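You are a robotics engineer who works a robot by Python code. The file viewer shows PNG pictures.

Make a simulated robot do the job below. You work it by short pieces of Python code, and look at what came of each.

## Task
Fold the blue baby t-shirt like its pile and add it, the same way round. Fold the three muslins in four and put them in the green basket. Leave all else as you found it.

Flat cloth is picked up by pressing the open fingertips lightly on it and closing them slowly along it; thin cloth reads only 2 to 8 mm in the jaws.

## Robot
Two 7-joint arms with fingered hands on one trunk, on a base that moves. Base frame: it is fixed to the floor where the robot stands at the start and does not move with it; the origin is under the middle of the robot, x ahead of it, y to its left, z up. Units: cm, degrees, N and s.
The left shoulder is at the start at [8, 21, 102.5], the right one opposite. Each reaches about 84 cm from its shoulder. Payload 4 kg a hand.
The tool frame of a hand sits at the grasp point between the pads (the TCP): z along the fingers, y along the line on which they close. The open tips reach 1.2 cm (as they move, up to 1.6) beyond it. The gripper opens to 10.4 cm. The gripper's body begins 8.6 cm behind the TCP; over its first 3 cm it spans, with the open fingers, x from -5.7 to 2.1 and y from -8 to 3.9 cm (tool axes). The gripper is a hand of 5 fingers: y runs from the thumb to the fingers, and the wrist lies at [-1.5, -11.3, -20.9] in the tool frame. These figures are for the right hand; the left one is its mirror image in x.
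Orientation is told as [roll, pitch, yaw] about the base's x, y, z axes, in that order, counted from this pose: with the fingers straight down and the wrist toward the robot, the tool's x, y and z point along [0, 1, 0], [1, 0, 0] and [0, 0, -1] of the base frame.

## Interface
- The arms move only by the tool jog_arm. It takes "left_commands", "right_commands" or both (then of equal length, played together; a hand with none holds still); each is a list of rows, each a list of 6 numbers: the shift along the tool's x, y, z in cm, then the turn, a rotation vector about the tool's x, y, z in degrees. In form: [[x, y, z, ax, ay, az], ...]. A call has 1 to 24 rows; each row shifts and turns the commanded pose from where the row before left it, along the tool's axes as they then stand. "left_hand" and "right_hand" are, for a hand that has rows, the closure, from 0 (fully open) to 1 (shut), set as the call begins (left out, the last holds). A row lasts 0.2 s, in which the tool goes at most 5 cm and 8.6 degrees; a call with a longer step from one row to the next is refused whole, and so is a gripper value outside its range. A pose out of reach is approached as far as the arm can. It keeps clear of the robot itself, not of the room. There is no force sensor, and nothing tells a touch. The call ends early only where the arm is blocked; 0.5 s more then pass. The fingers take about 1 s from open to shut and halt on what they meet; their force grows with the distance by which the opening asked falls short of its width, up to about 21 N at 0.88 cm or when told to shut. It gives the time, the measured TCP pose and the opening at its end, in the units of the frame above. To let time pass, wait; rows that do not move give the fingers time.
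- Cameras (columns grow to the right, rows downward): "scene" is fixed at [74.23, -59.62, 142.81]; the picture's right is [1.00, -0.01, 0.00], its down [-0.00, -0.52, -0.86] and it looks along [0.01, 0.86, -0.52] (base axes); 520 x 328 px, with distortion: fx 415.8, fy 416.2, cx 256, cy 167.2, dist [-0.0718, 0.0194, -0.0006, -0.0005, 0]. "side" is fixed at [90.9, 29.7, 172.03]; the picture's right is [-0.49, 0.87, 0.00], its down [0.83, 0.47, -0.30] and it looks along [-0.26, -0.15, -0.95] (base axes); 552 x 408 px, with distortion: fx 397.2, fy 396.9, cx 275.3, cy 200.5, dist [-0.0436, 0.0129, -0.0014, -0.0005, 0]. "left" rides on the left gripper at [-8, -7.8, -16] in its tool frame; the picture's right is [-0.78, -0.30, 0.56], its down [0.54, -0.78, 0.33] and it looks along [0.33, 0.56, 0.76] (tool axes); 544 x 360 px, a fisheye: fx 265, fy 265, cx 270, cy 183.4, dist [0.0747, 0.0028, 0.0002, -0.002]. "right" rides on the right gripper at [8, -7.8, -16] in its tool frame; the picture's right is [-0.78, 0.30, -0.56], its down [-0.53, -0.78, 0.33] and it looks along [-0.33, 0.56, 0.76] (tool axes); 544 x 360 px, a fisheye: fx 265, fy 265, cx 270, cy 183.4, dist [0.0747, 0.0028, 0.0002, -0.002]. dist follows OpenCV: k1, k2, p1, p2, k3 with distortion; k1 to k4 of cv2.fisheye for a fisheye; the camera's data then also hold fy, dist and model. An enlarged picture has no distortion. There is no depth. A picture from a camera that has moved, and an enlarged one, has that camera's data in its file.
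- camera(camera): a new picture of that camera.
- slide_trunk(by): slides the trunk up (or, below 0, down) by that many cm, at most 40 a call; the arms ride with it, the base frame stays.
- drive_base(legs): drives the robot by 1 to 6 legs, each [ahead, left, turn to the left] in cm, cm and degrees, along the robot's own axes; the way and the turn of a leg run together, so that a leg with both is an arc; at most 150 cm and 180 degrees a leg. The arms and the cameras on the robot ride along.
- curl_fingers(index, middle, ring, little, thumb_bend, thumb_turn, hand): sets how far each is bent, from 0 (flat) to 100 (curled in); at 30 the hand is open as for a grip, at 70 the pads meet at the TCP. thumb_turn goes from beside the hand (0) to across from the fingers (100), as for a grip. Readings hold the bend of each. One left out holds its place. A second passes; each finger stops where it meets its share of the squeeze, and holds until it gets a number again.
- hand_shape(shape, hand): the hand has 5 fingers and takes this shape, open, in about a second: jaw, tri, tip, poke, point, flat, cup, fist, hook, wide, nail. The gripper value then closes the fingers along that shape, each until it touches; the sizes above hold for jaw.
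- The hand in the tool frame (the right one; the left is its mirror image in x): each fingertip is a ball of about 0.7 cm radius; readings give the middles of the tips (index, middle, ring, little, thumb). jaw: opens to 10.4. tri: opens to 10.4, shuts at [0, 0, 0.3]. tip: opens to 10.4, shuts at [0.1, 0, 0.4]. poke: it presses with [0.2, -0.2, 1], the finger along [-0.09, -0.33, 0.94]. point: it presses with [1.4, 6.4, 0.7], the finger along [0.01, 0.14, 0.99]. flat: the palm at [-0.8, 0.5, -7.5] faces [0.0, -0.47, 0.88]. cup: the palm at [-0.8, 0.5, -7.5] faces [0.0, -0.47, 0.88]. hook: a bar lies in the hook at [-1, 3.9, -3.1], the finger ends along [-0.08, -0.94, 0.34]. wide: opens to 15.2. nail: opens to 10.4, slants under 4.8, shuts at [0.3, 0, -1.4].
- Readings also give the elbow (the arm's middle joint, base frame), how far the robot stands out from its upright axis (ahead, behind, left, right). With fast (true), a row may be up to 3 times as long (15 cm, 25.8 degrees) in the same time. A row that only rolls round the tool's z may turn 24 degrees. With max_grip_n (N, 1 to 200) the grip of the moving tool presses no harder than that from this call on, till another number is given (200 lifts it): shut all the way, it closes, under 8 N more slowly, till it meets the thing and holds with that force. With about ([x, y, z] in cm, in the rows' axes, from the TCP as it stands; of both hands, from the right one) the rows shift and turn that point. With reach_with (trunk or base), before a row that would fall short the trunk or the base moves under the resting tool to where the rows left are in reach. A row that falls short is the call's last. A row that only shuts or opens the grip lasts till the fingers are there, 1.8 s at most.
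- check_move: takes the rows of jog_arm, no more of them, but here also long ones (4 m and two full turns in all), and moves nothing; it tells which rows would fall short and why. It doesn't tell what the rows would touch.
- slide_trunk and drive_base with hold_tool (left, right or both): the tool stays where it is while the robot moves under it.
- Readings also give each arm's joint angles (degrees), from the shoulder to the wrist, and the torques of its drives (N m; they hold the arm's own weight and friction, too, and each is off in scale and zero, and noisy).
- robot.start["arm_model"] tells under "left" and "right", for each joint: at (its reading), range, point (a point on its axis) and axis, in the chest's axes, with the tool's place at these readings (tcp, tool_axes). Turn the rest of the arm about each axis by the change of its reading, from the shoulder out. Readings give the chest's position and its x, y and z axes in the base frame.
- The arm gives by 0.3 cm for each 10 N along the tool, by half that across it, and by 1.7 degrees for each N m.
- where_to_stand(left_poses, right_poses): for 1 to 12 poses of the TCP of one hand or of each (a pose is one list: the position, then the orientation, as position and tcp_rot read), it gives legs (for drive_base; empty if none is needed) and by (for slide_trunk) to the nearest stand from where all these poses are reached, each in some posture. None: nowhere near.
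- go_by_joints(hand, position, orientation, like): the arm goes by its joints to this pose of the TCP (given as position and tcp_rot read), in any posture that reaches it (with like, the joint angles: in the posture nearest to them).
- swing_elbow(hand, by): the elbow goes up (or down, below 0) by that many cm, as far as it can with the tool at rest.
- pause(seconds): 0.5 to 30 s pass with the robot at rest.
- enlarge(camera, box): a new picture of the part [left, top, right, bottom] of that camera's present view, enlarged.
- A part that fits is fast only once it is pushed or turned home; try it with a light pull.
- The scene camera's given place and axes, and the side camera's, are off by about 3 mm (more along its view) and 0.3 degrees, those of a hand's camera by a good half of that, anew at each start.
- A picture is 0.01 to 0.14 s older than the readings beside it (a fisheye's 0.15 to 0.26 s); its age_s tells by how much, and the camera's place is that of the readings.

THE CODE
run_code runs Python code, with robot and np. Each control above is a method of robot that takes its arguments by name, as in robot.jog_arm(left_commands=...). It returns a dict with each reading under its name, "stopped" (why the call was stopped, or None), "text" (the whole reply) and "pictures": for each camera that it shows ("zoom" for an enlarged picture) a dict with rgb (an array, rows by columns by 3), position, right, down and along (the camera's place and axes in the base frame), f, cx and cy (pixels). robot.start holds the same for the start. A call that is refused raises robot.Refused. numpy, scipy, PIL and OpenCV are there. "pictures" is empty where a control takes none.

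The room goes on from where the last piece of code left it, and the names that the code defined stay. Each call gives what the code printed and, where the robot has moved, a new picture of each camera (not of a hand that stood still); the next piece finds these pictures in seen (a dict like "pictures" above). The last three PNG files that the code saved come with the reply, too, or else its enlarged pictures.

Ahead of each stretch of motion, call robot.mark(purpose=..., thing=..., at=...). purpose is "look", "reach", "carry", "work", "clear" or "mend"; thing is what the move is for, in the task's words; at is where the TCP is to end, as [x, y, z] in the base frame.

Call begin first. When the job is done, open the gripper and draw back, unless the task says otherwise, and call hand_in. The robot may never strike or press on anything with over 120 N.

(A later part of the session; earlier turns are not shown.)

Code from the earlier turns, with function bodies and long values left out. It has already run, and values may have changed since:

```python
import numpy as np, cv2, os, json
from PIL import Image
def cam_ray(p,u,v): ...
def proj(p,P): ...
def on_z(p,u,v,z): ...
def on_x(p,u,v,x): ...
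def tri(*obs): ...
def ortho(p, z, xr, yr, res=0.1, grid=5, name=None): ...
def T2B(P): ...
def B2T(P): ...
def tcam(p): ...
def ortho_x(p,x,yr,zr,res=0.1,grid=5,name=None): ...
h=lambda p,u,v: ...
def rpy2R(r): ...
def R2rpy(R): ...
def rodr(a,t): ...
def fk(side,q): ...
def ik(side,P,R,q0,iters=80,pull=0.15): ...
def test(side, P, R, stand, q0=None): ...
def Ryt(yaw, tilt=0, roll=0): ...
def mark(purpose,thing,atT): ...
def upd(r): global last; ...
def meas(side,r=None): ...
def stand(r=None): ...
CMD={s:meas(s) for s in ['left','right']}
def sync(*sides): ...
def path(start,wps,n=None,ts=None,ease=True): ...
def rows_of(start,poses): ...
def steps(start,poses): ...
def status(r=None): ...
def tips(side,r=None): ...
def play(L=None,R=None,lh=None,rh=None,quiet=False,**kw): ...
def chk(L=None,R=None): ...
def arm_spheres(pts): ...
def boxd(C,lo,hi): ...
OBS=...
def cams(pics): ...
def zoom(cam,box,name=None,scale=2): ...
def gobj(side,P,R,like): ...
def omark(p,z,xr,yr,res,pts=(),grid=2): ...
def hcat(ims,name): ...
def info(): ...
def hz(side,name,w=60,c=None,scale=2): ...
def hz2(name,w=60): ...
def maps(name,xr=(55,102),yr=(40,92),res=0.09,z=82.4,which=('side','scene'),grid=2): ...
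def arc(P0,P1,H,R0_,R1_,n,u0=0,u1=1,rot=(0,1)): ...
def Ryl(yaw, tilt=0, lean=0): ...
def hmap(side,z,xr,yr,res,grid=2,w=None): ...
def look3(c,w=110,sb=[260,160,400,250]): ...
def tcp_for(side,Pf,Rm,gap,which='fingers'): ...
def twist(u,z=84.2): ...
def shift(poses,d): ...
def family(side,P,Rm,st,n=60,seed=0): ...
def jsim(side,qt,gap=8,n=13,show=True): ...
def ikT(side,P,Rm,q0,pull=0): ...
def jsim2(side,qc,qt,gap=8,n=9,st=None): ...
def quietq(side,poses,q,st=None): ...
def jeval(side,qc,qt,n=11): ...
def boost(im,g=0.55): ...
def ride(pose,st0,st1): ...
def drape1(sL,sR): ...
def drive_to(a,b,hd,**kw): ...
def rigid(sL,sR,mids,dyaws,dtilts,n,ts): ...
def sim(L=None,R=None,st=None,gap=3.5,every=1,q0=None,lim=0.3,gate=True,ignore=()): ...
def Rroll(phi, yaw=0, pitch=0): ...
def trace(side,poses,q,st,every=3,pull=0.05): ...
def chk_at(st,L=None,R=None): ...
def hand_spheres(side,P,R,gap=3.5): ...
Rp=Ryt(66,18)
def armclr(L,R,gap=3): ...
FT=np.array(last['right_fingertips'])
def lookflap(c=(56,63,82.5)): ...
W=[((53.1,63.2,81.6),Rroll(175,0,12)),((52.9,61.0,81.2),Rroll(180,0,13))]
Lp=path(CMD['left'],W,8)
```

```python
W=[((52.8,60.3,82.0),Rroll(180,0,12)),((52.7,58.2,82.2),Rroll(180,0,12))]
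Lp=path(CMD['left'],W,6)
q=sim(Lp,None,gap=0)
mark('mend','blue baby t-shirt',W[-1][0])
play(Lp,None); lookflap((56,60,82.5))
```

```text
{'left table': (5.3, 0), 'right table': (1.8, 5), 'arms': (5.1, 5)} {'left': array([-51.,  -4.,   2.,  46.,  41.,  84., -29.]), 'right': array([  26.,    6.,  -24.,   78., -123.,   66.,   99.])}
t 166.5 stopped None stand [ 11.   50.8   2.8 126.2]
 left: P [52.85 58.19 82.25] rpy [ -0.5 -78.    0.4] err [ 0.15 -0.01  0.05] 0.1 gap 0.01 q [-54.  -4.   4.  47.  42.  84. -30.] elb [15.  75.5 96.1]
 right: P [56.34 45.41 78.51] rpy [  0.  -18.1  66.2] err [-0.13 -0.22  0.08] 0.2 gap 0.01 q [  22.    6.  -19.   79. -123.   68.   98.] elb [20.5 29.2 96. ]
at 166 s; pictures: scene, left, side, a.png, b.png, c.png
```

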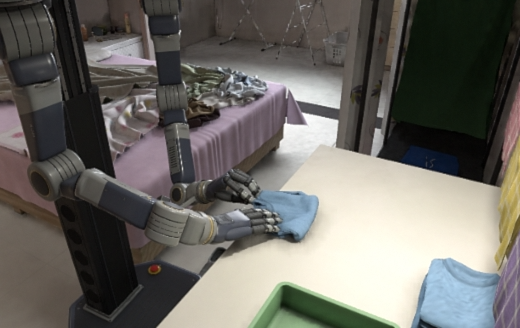

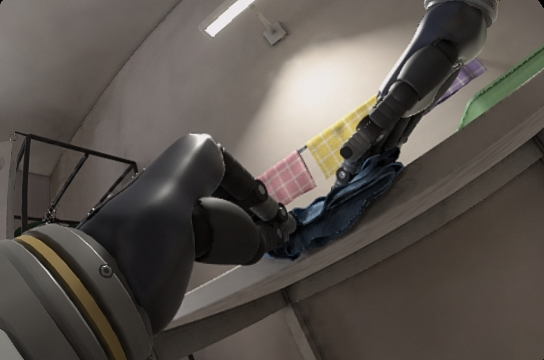

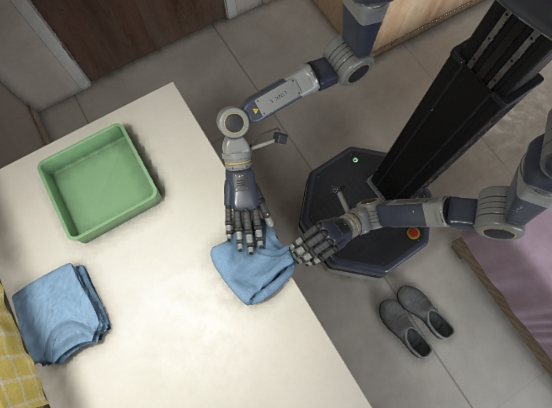

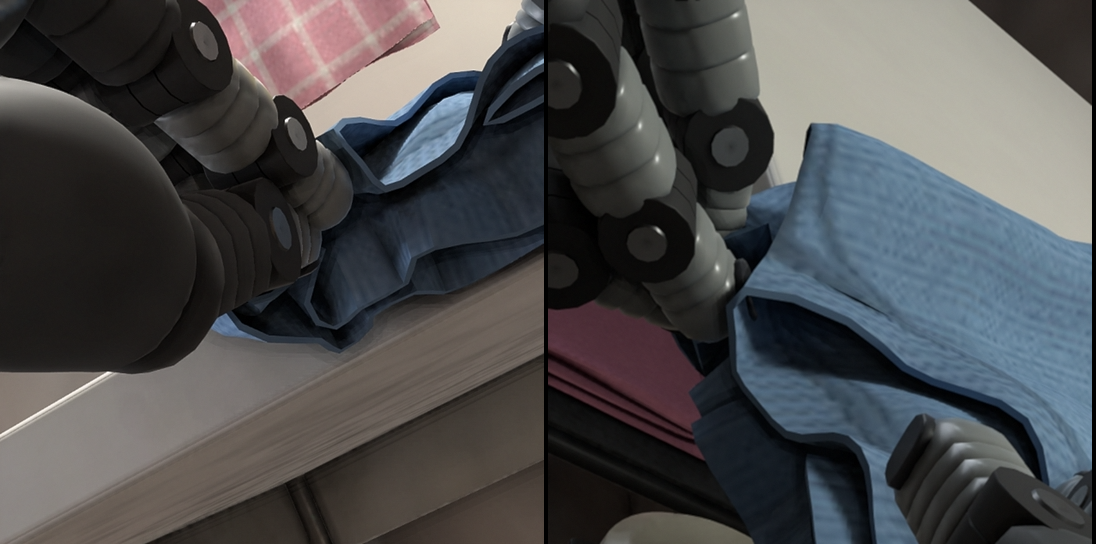

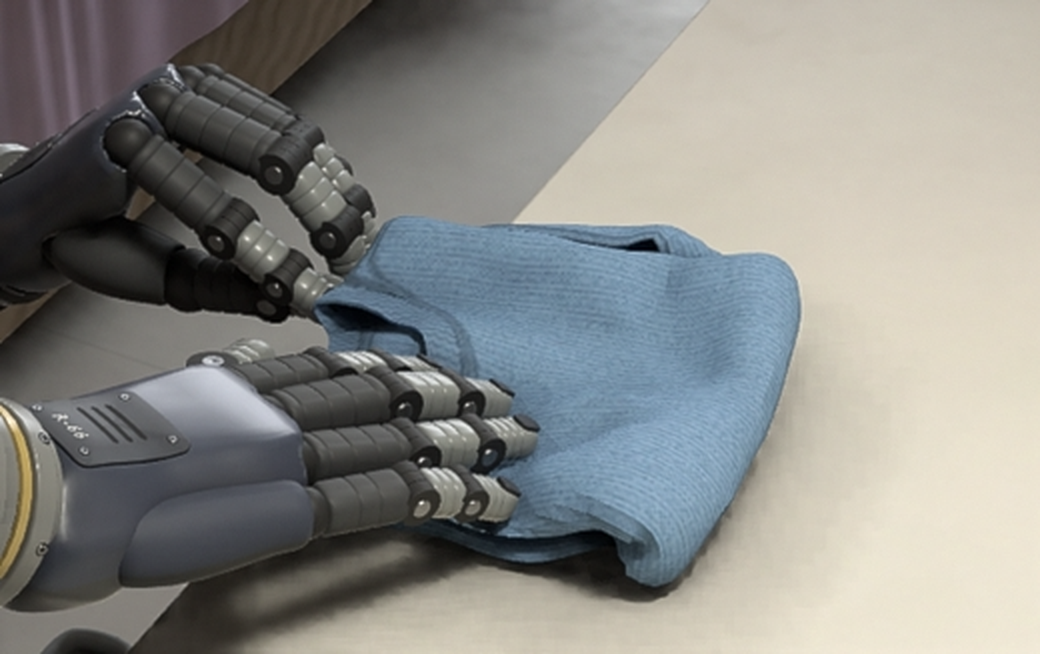

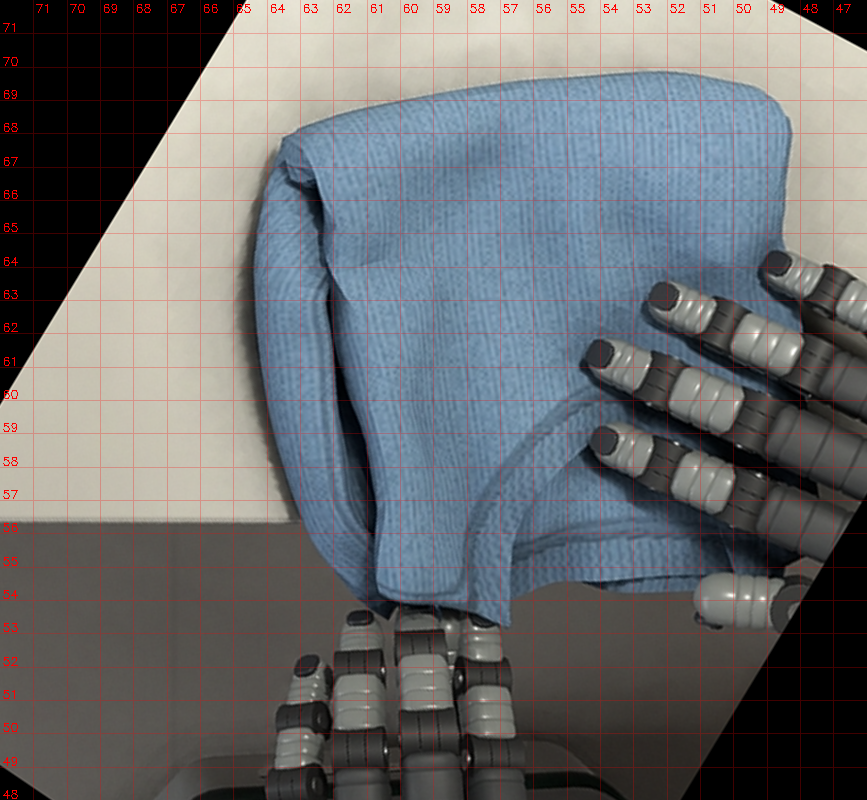

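```python
s=zoom('scene',[262,180,322,220],'a.png'); zs=zoom('side',[235,255,305,310],'b.png')
a2=hz('left','c.png',35,c=np.array([54,58,82]))
```

```text
at 166 s; pictures: a.png, b.png, c.png
```

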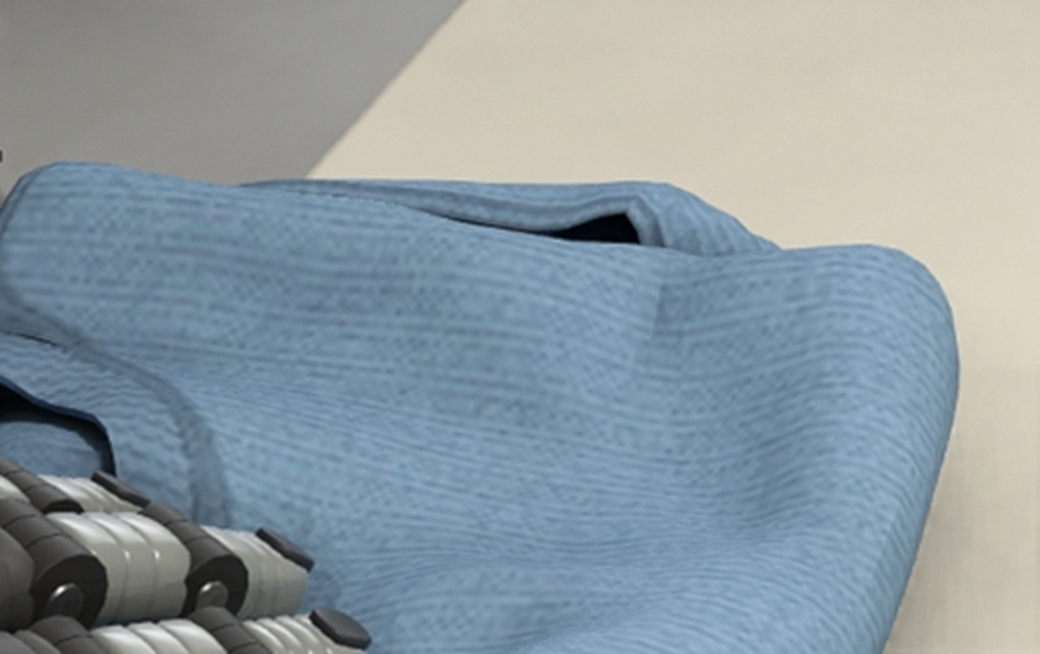

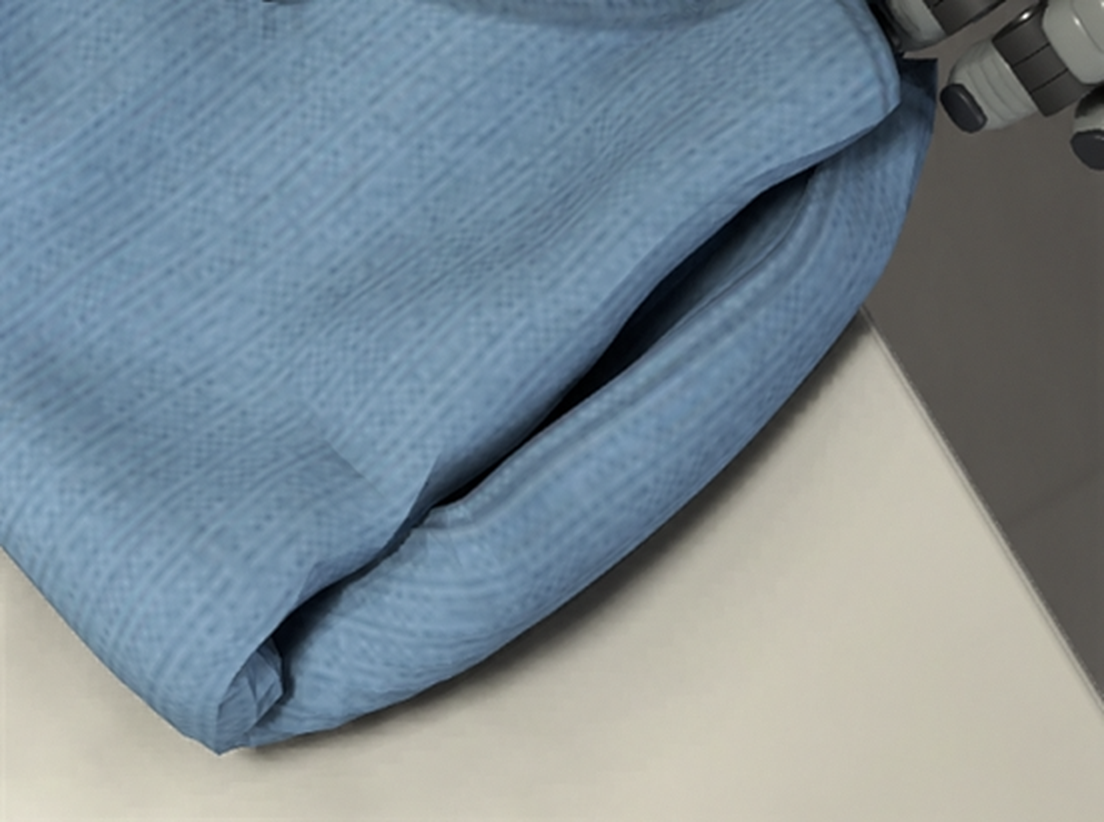

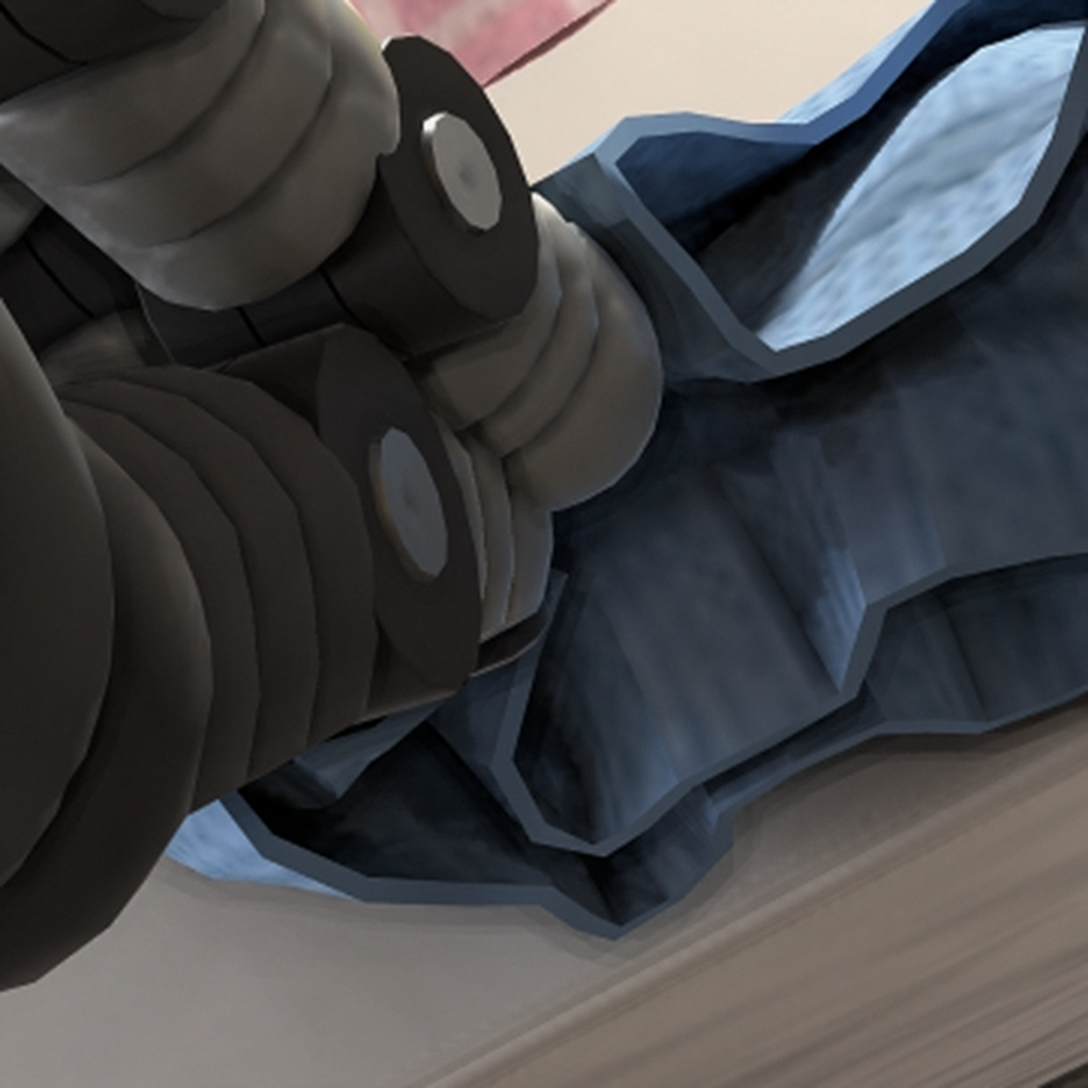

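```python
print('seam apex',tri(h(s,632,200),h(zs,432,508)))
print('shoulder',tri(h(s,60,163),h(zs,897,105)))
print('edge dent',tri(h(s,660,255),h(zs,400,500)))
# heights along seam / top edge: for side-camera points find z at which scene projection matches
for nm,pts in (('seam',[(520,440),(620,372),(720,300),(790,220)]),('top edge',[(480,470),(560,400),(640,300),(760,195)])):
    for u,v in pts:
        print(nm,[(z,(proj(s,on_z(zs,u/2,v/2,z))[0]*2).round().tolist()) for z in (83,84,85)],on_z(zs,u/2,v/2,84))
```

```text
seam apex (array([63.2, 62.3, 85.4]), [0.24, 0.24])
shoulder (array([54.3, 60.8, 84.1]), [0.15, 0.15])
edge dent (array([63.7, 62. , 84.8]), [0.09, 0.09])
seam [(83, [544.0, 319.0]), (84, [552.0, 263.0]), (85, [559.0, 205.0])] [61.8 62.1 84. ]
seam [(83, [434.0, 289.0]), (84, [443.0, 233.0]), (85, [451.0, 176.0])] [60. 62. 84.]
seam [(83, [322.0, 260.0]), (84, [331.0, 204.0]), (85, [340.0, 148.0])] [58.2 61.9 84. ]
seam [(83, [219.0, 248.0]), (84, [229.0, 192.0]), (85, [239.0, 136.0])] [56.7 61.4 84. ]
top edge [(83, [590.0, 331.0]), (84, [598.0, 274.0]), (85, [605.0, 216.0])] [62.5 62.2 84. ]
top edge [(83, [490.0, 311.0]), (84, [498.0, 254.0]), (85, [506.0, 197.0])] [61.  61.9 84. ]
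top edge [(83, [365.0, 299.0]), (84, [374.0, 243.0]), (85, [383.0, 186.0])] [59.2 61.3 84. ]
top edge [(83, [214.0, 269.0]), (84, [224.0, 214.0]), (85, [234.0, 157.0])] [56.9 60.9 84. ]
at 166 s; pictures: none, as the robot has not moved
```

```python
Rq=Ryt(72,9); Pq=np.array([66.6,60.2,83.95])-Rq@FT[0]; print((FT@Rq.T+Pq).round(2))
P0=CMD['right'][0]
Rr=path(CMD['right'],[(P0+[0.3,0.3,2.5],Rp),(Pq+[0,0,2.8],Rq),(Pq,Rq)],11,ts=[0.25,0.7,1])
q=sim(None,Rr,gap=0)
mark('mend','blue baby t-shirt',Pq)
play(None,Rr); info(); lookflap((56,60,82.5))
```

```text
[[66.6 60.2 84. ]
 [69.2 60.5 83.6]
 [70.9 59.  83.9]
 [72.2 55.9 84.8]
 [62.5 57.  85.6]]
{'left table': (5.8, 10), 'right table': (2.4, 0), 'arms': (5.2, 0)} {'left': array([-48.,  -4.,  -1.,  46.,  41.,  84., -29.]), 'right': array([  18.,   34.,  -45.,   57., -116.,   57.,  116.])}
t 169.1 stopped None stand [ 11.   50.9   2.8 126.1]
 left: P [52.75 58.19 82.19] rpy [ -0.4 -78.    0.6] err [ 0.05 -0.01 -0.01] 0.2 gap 0.01 q [-54.  -4.   4.  47.  42.  84. -29.] elb [15.  75.5 96.1]
 right: P [64.98 51.06 80.1 ] rpy [ 0.2 -9.1 72.2] err [ 0.03 -0.11  0.08] 0.3 gap 0.01 q [   8.   29.  -25.   59. -126.   64.  112.] elb [32.8 27.8 99. ]
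left tips [[53.17 57.48 82.24] [53.24 59.32 82.33] [52.76 61.03 82.15] [52.99 58.43 81.96]] bend [70.0, 71.0, 72.0, 72.0, 70.0, 100.0] tq [0.33, 3.66, 1.33, 5.08, -0.7, 1.23, 0.05]
right tips [[66.65 60.17 84.01] [69.14 60.41 83.69] [71.02 58.94 84.25] [62.57 56.85 85.66]] bend [0.0, 0.0, 0.0, 0.0, 32.0, 0.0] tq [-0.39, 8.56, 1.38, 5.23, 0.69, -0.6, 0.04]
at 169 s; pictures: scene, right, side, a.png, b.png, c.png
```

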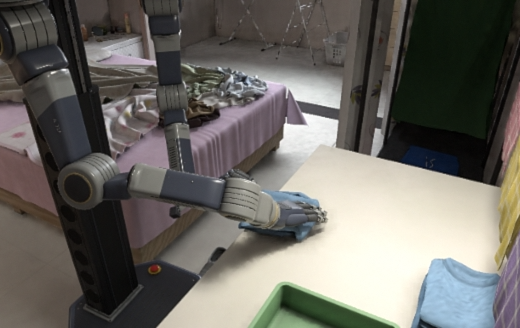

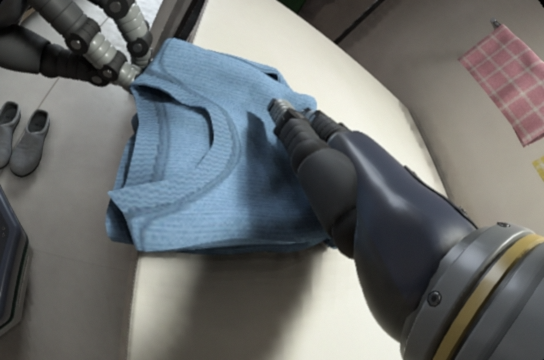

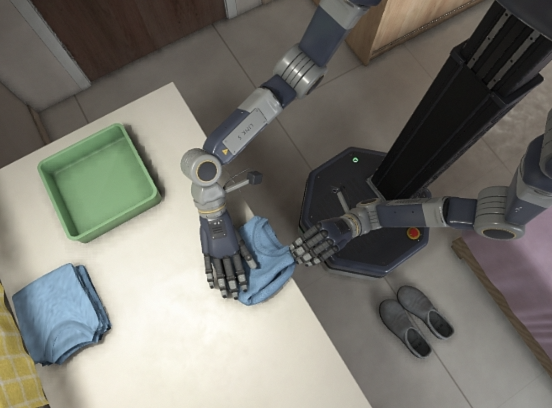

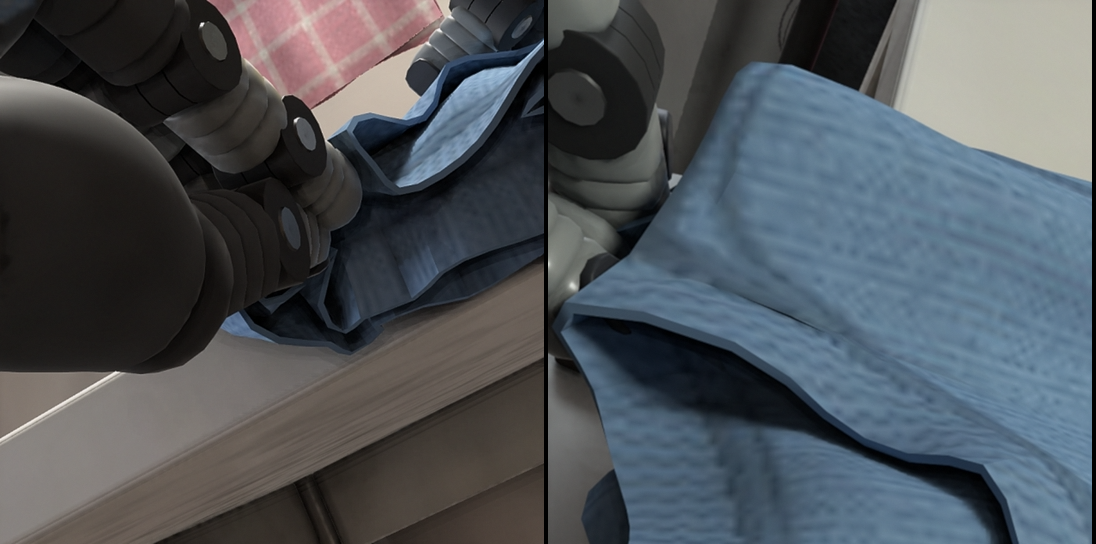

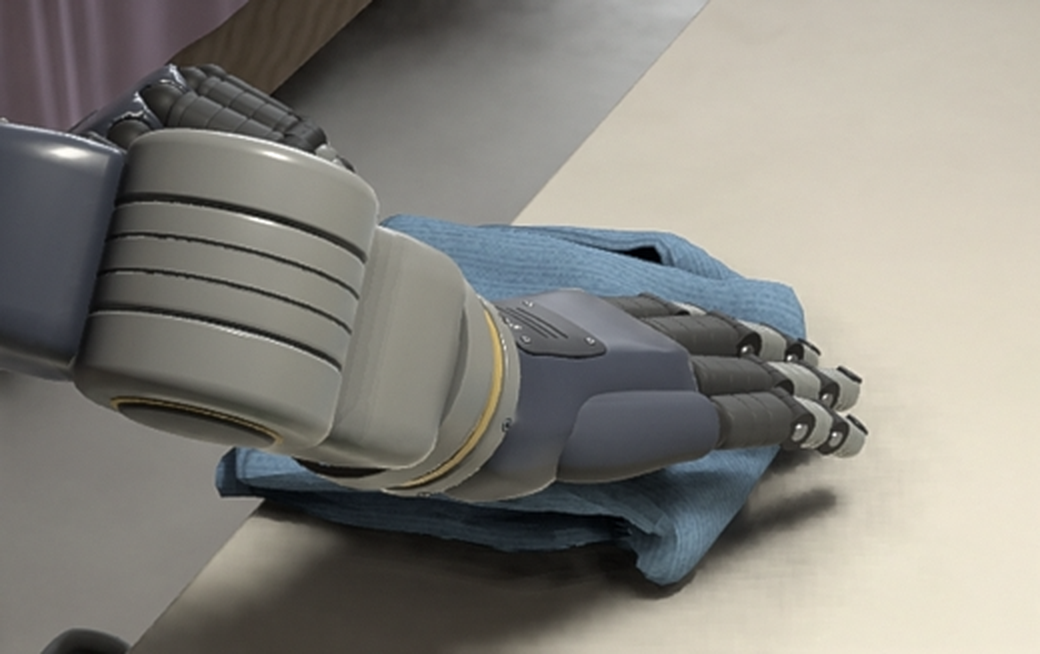

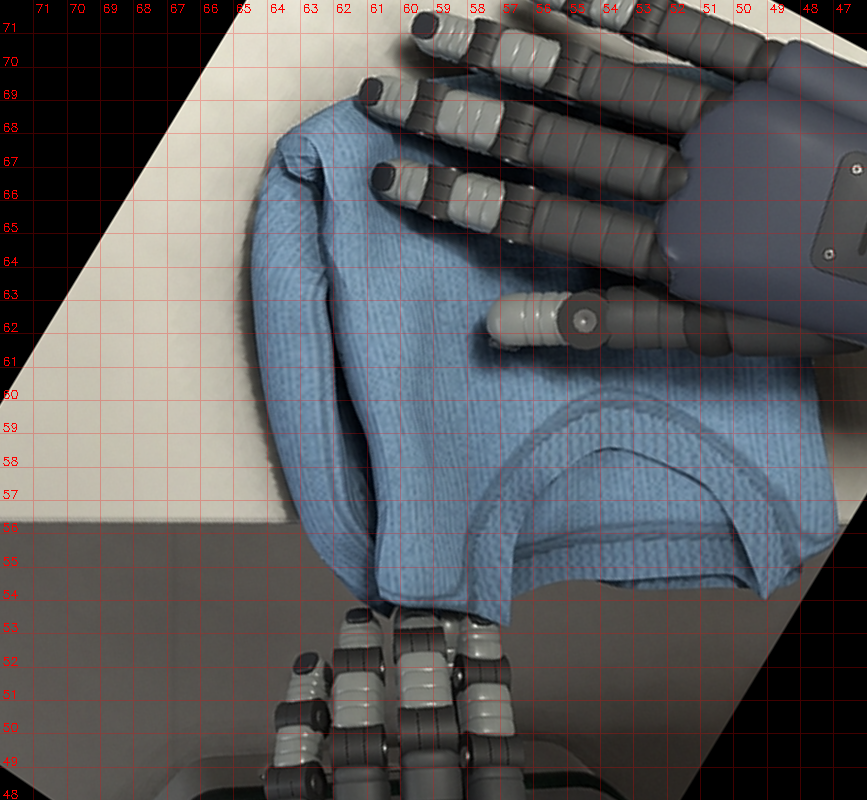

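```python
Rr=[(Pq+[0,0,-0.15],Rq),(Pq+[0,0,-0.3],Rq)]
Lp=[CMD['left']]+path(CMD['left'],[((50.9,58.2,82.6),Rroll(180,0,12))],5)
mark('mend','blue baby t-shirt',Lp[-1][0])
play(Lp,Rr,max_grip_n=20); info(); lookflap((56,60,82.5))
```

```text
t 170.6 stopped None stand [ 11.   50.9   2.8 126.1]
 left: P [50.99 58.24 82.64] rpy [ -0.7 -78.    0.5] err [0.09 0.04 0.04] 0.2 gap 0.01 q [-55.  -7.   1.  50.  45.  86. -32.] elb [14.1 76.6 96.5]
 right: P [64.91 51.11 79.72] rpy [ 0.1 -9.2 72.2] err [-0.04 -0.06  0.  ] 0.3 gap 0.01 q [   8.   29.  -25.   58. -126.   63.  111.] elb [33.  28.2 99.1]
left tips [[51.28 57.5  82.6 ] [51.59 59.4  82.97] [51.02 61.08 82.6 ] [51.15 58.48 82.93]] bend [71.0, 70.0, 72.0, 72.0, 70.0, 100.0] tq [0.28, 2.77, 1.19, 4.85, -0.79, 1.27, 0.04]
right tips [[66.59 60.25 83.75] [69.05 60.46 83.35] [70.94 58.99 83.89] [62.49 56.9  85.28]] bend [0.0, 0.0, 0.0, 0.0, 32.0, 0.0] tq [-0.67, 8.92, 1.31, 5.56, 0.61, -0.48, 0.05]
at 171 s; pictures: scene, right, left, side, a.png, b.png, c.png
```

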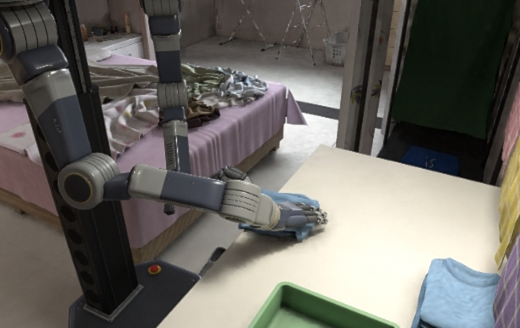

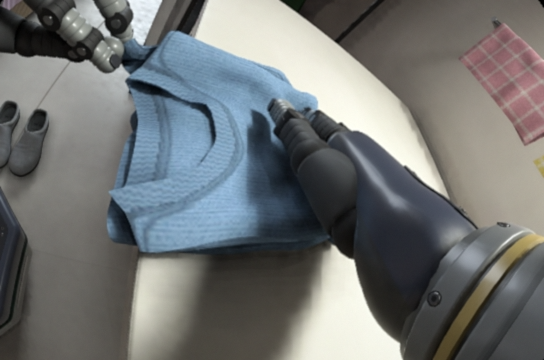

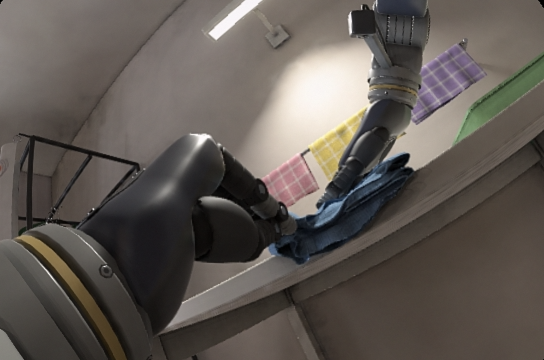

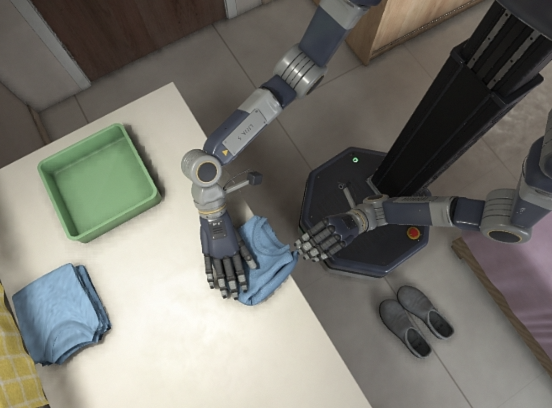

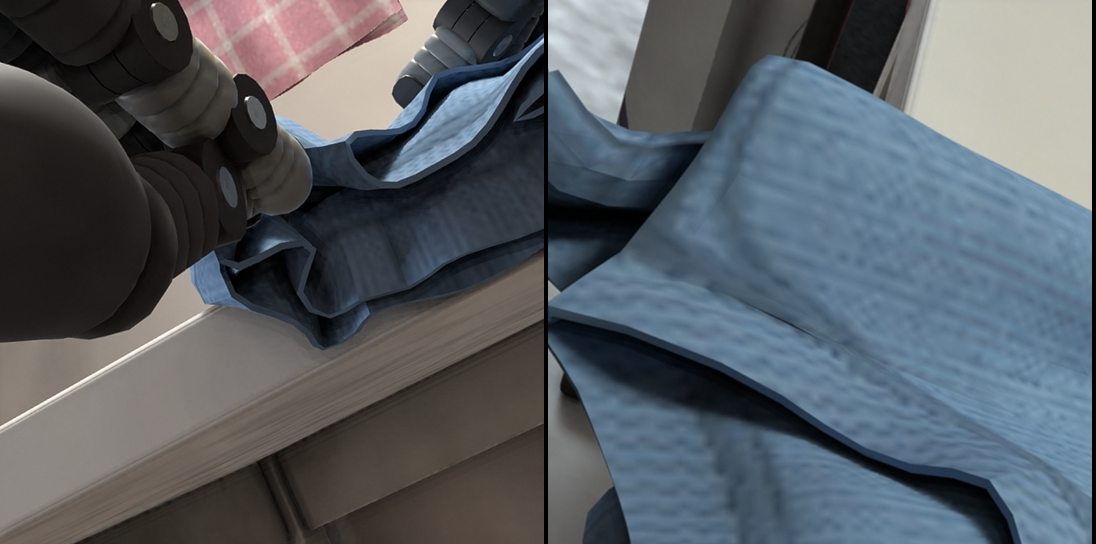

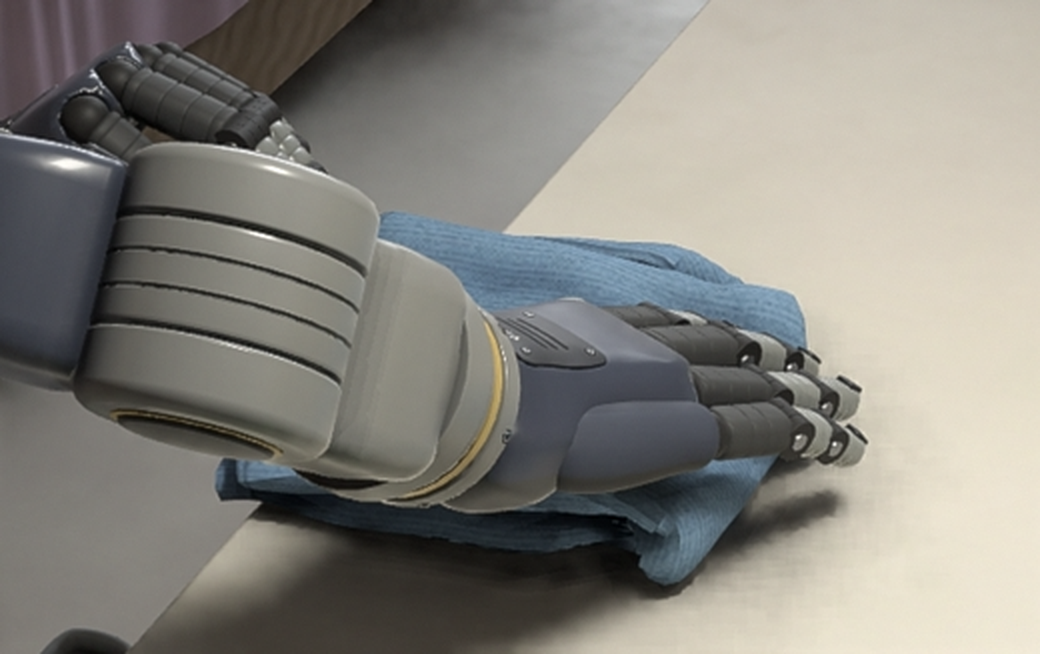

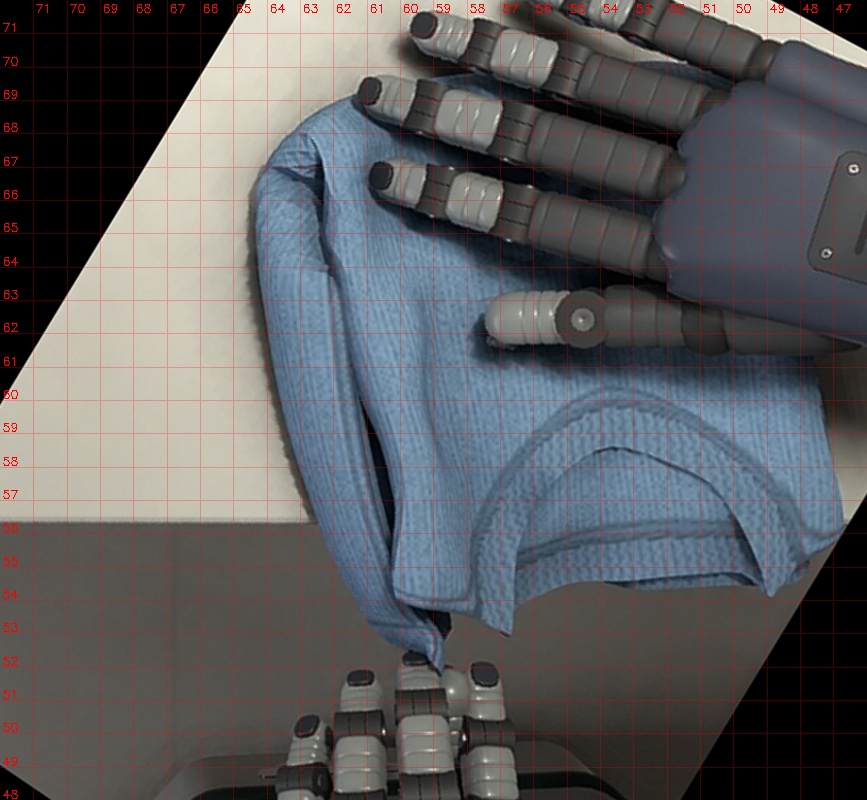

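```python
R_=Rroll(180,0,12)
mark('mend','blue baby t-shirt',(50.5,57.8,84))
play([(np.array([51.5,58.1,82.4]),R_),(np.array([51.7,58.1,82.3]),R_)],None,quiet=True)
play([(np.array([51.7,58.1,82.3]),R_)]+path((np.array([51.7,58.1,82.3]),R_),[((50.2,57.7,82.6),R_),((50.4,57.8,84.0),Rroll(180,0,15))],5),None,lh=0.76); info(); lookflap((55,59,83))
```

```text
t 174.2 stopped None stand [ 11.   50.9   2.8 126.1]
 left: P [50.5  57.87 83.89] rpy [  0.3 -75.1  -0.3] err [ 0.1   0.07 -0.11] 0.1 gap 2.46 q [-55. -11.  -1.  59.  49.  81. -37.] elb [13.  78.3 97. ]
 right: P [64.92 51.1  79.71] rpy [ 0.1 -9.2 72.2] err [-0.03 -0.07 -0.01] 0.3 gap 9.62 q [   8.   29.  -25.   58. -126.   63.  111.] elb [33.  28.2 99.1]
left tips [[51.34 57.27 85.63] [51.44 58.97 85.68] [51.04 60.64 85.8 ] [50.29 57.83 81.9 ]] bend [61.0, 60.0, 61.0, 60.0, 60.0, 100.0] tq [0.64, 2.26, 1.18, 5.58, -0.8, 1.11, -0.02]
right tips [[66.73 60.04 83.66] [69.06 60.45 83.34] [70.95 58.98 83.88] [62.5  56.89 85.27]] bend [0.0, 0.0, 0.0, 0.0, 32.0, 0.0] tq [-0.22, 9.11, 1.4, 5.24, 0.59, -0.43, 0.04]
at 174 s; pictures: scene, right, left, side, a.png, b.png, c.png
```

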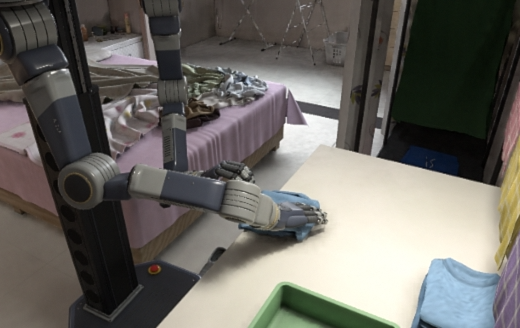

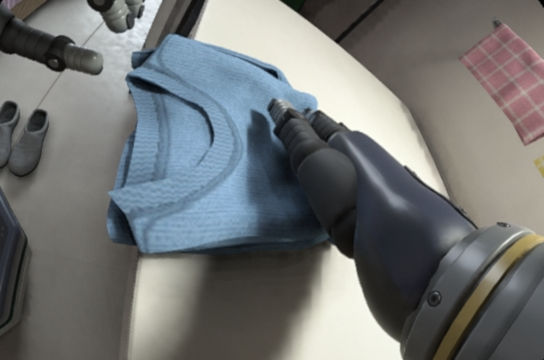

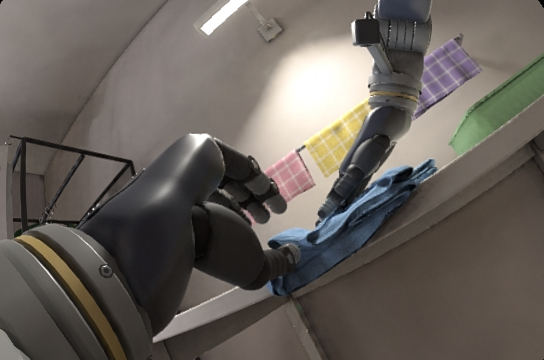

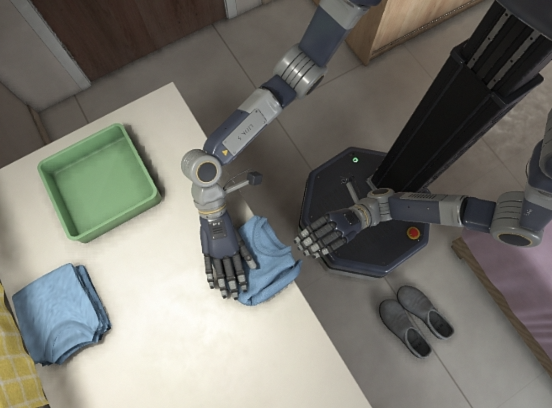

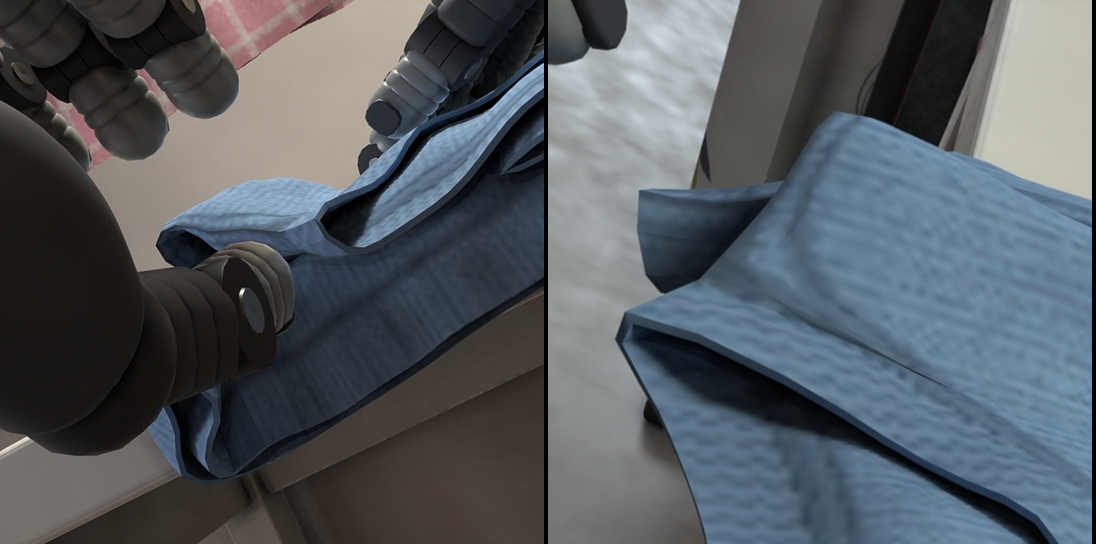

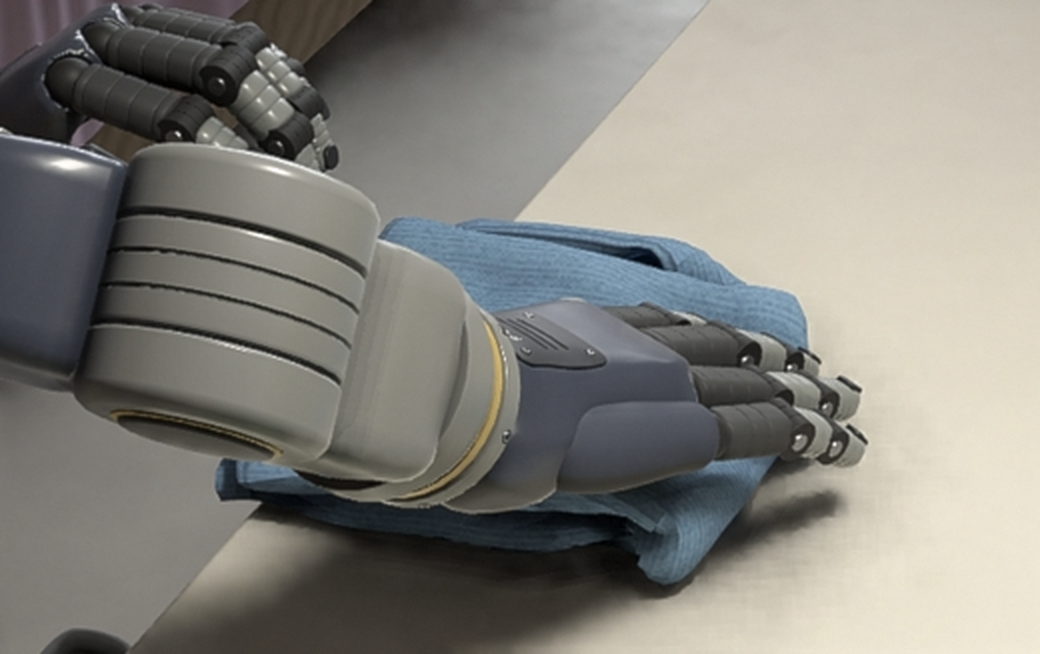

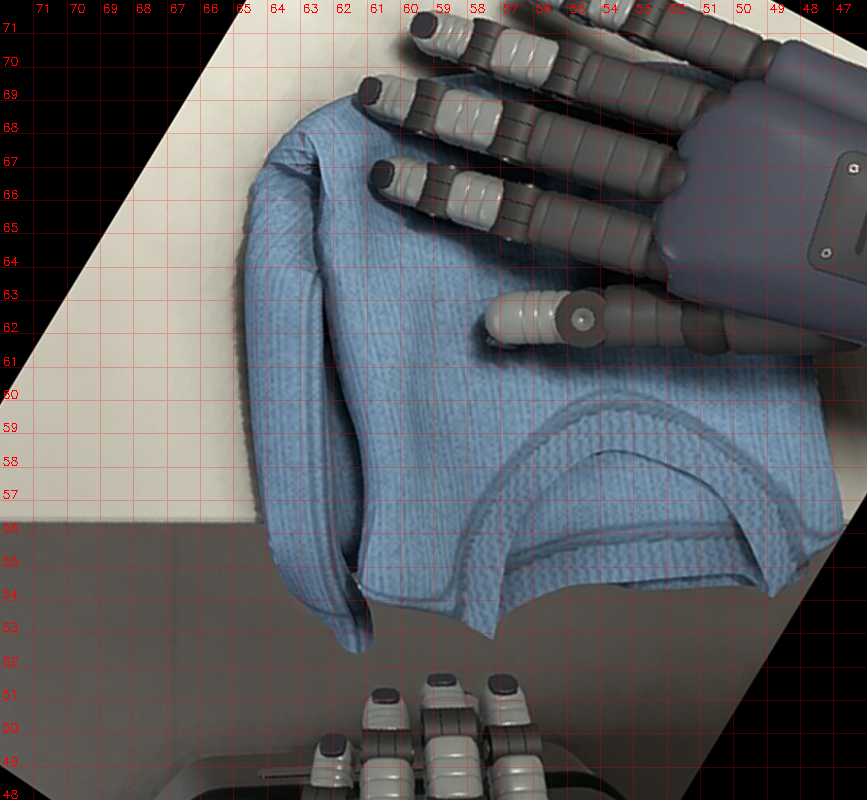

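```python
pl=tcam(robot.camera(camera='left')['pictures']['left']); pr=tcam(robot.camera(camera='right')['pictures']['right']); cs=cams(robot.camera(camera='scene')['pictures'])['scene']; cd=cams(robot.camera(camera='side')['pictures'])['side']
def draw(p,pts,sc=2):
    im=cv2.resize(p['rgb'],None,fx=sc,fy=sc,interpolation=cv2.INTER_CUBIC)
    for P in pts:
        u,v=proj(p,P)[0]*sc
        if abs(u)<5000 and abs(v)<5000: cv2.circle(im,(int(u),int(v)),4,(255,255,0),-1)
    return im
pts=[(a_,102,z_) for a_ in (30,45,60) for z_ in (0,50,97)]
Image.fromarray(draw(cs,pts)).save('a.png'); Image.fromarray(draw(cd,pts)).save('b.png'); Image.fromarray(draw(pl,pts)).save('c.png')
for u,v in [(340,100),(385,100),(340,10),(385,10)]:
    print([on_z(cs,u,v,z).round(0) for z in (97,60,0)])
```

```text
[array([61., 96., 97.]), array([ 34., 186.,  60.]), array([-10., 333.,   0.])]
[array([ 72., 103.,  97.]), array([ 55., 198.,  60.]), array([ 27., 353.,   0.])]
[array([ 15., 232.,  97.]), array([-49., 432.,  60.]), array([-153.,  756.,    0.])]
[array([ 38., 246.,  97.]), array([ -8., 458.,  60.]), array([-81., 802.,   0.])]
at 174 s; pictures: a.png, b.png, c.png
```

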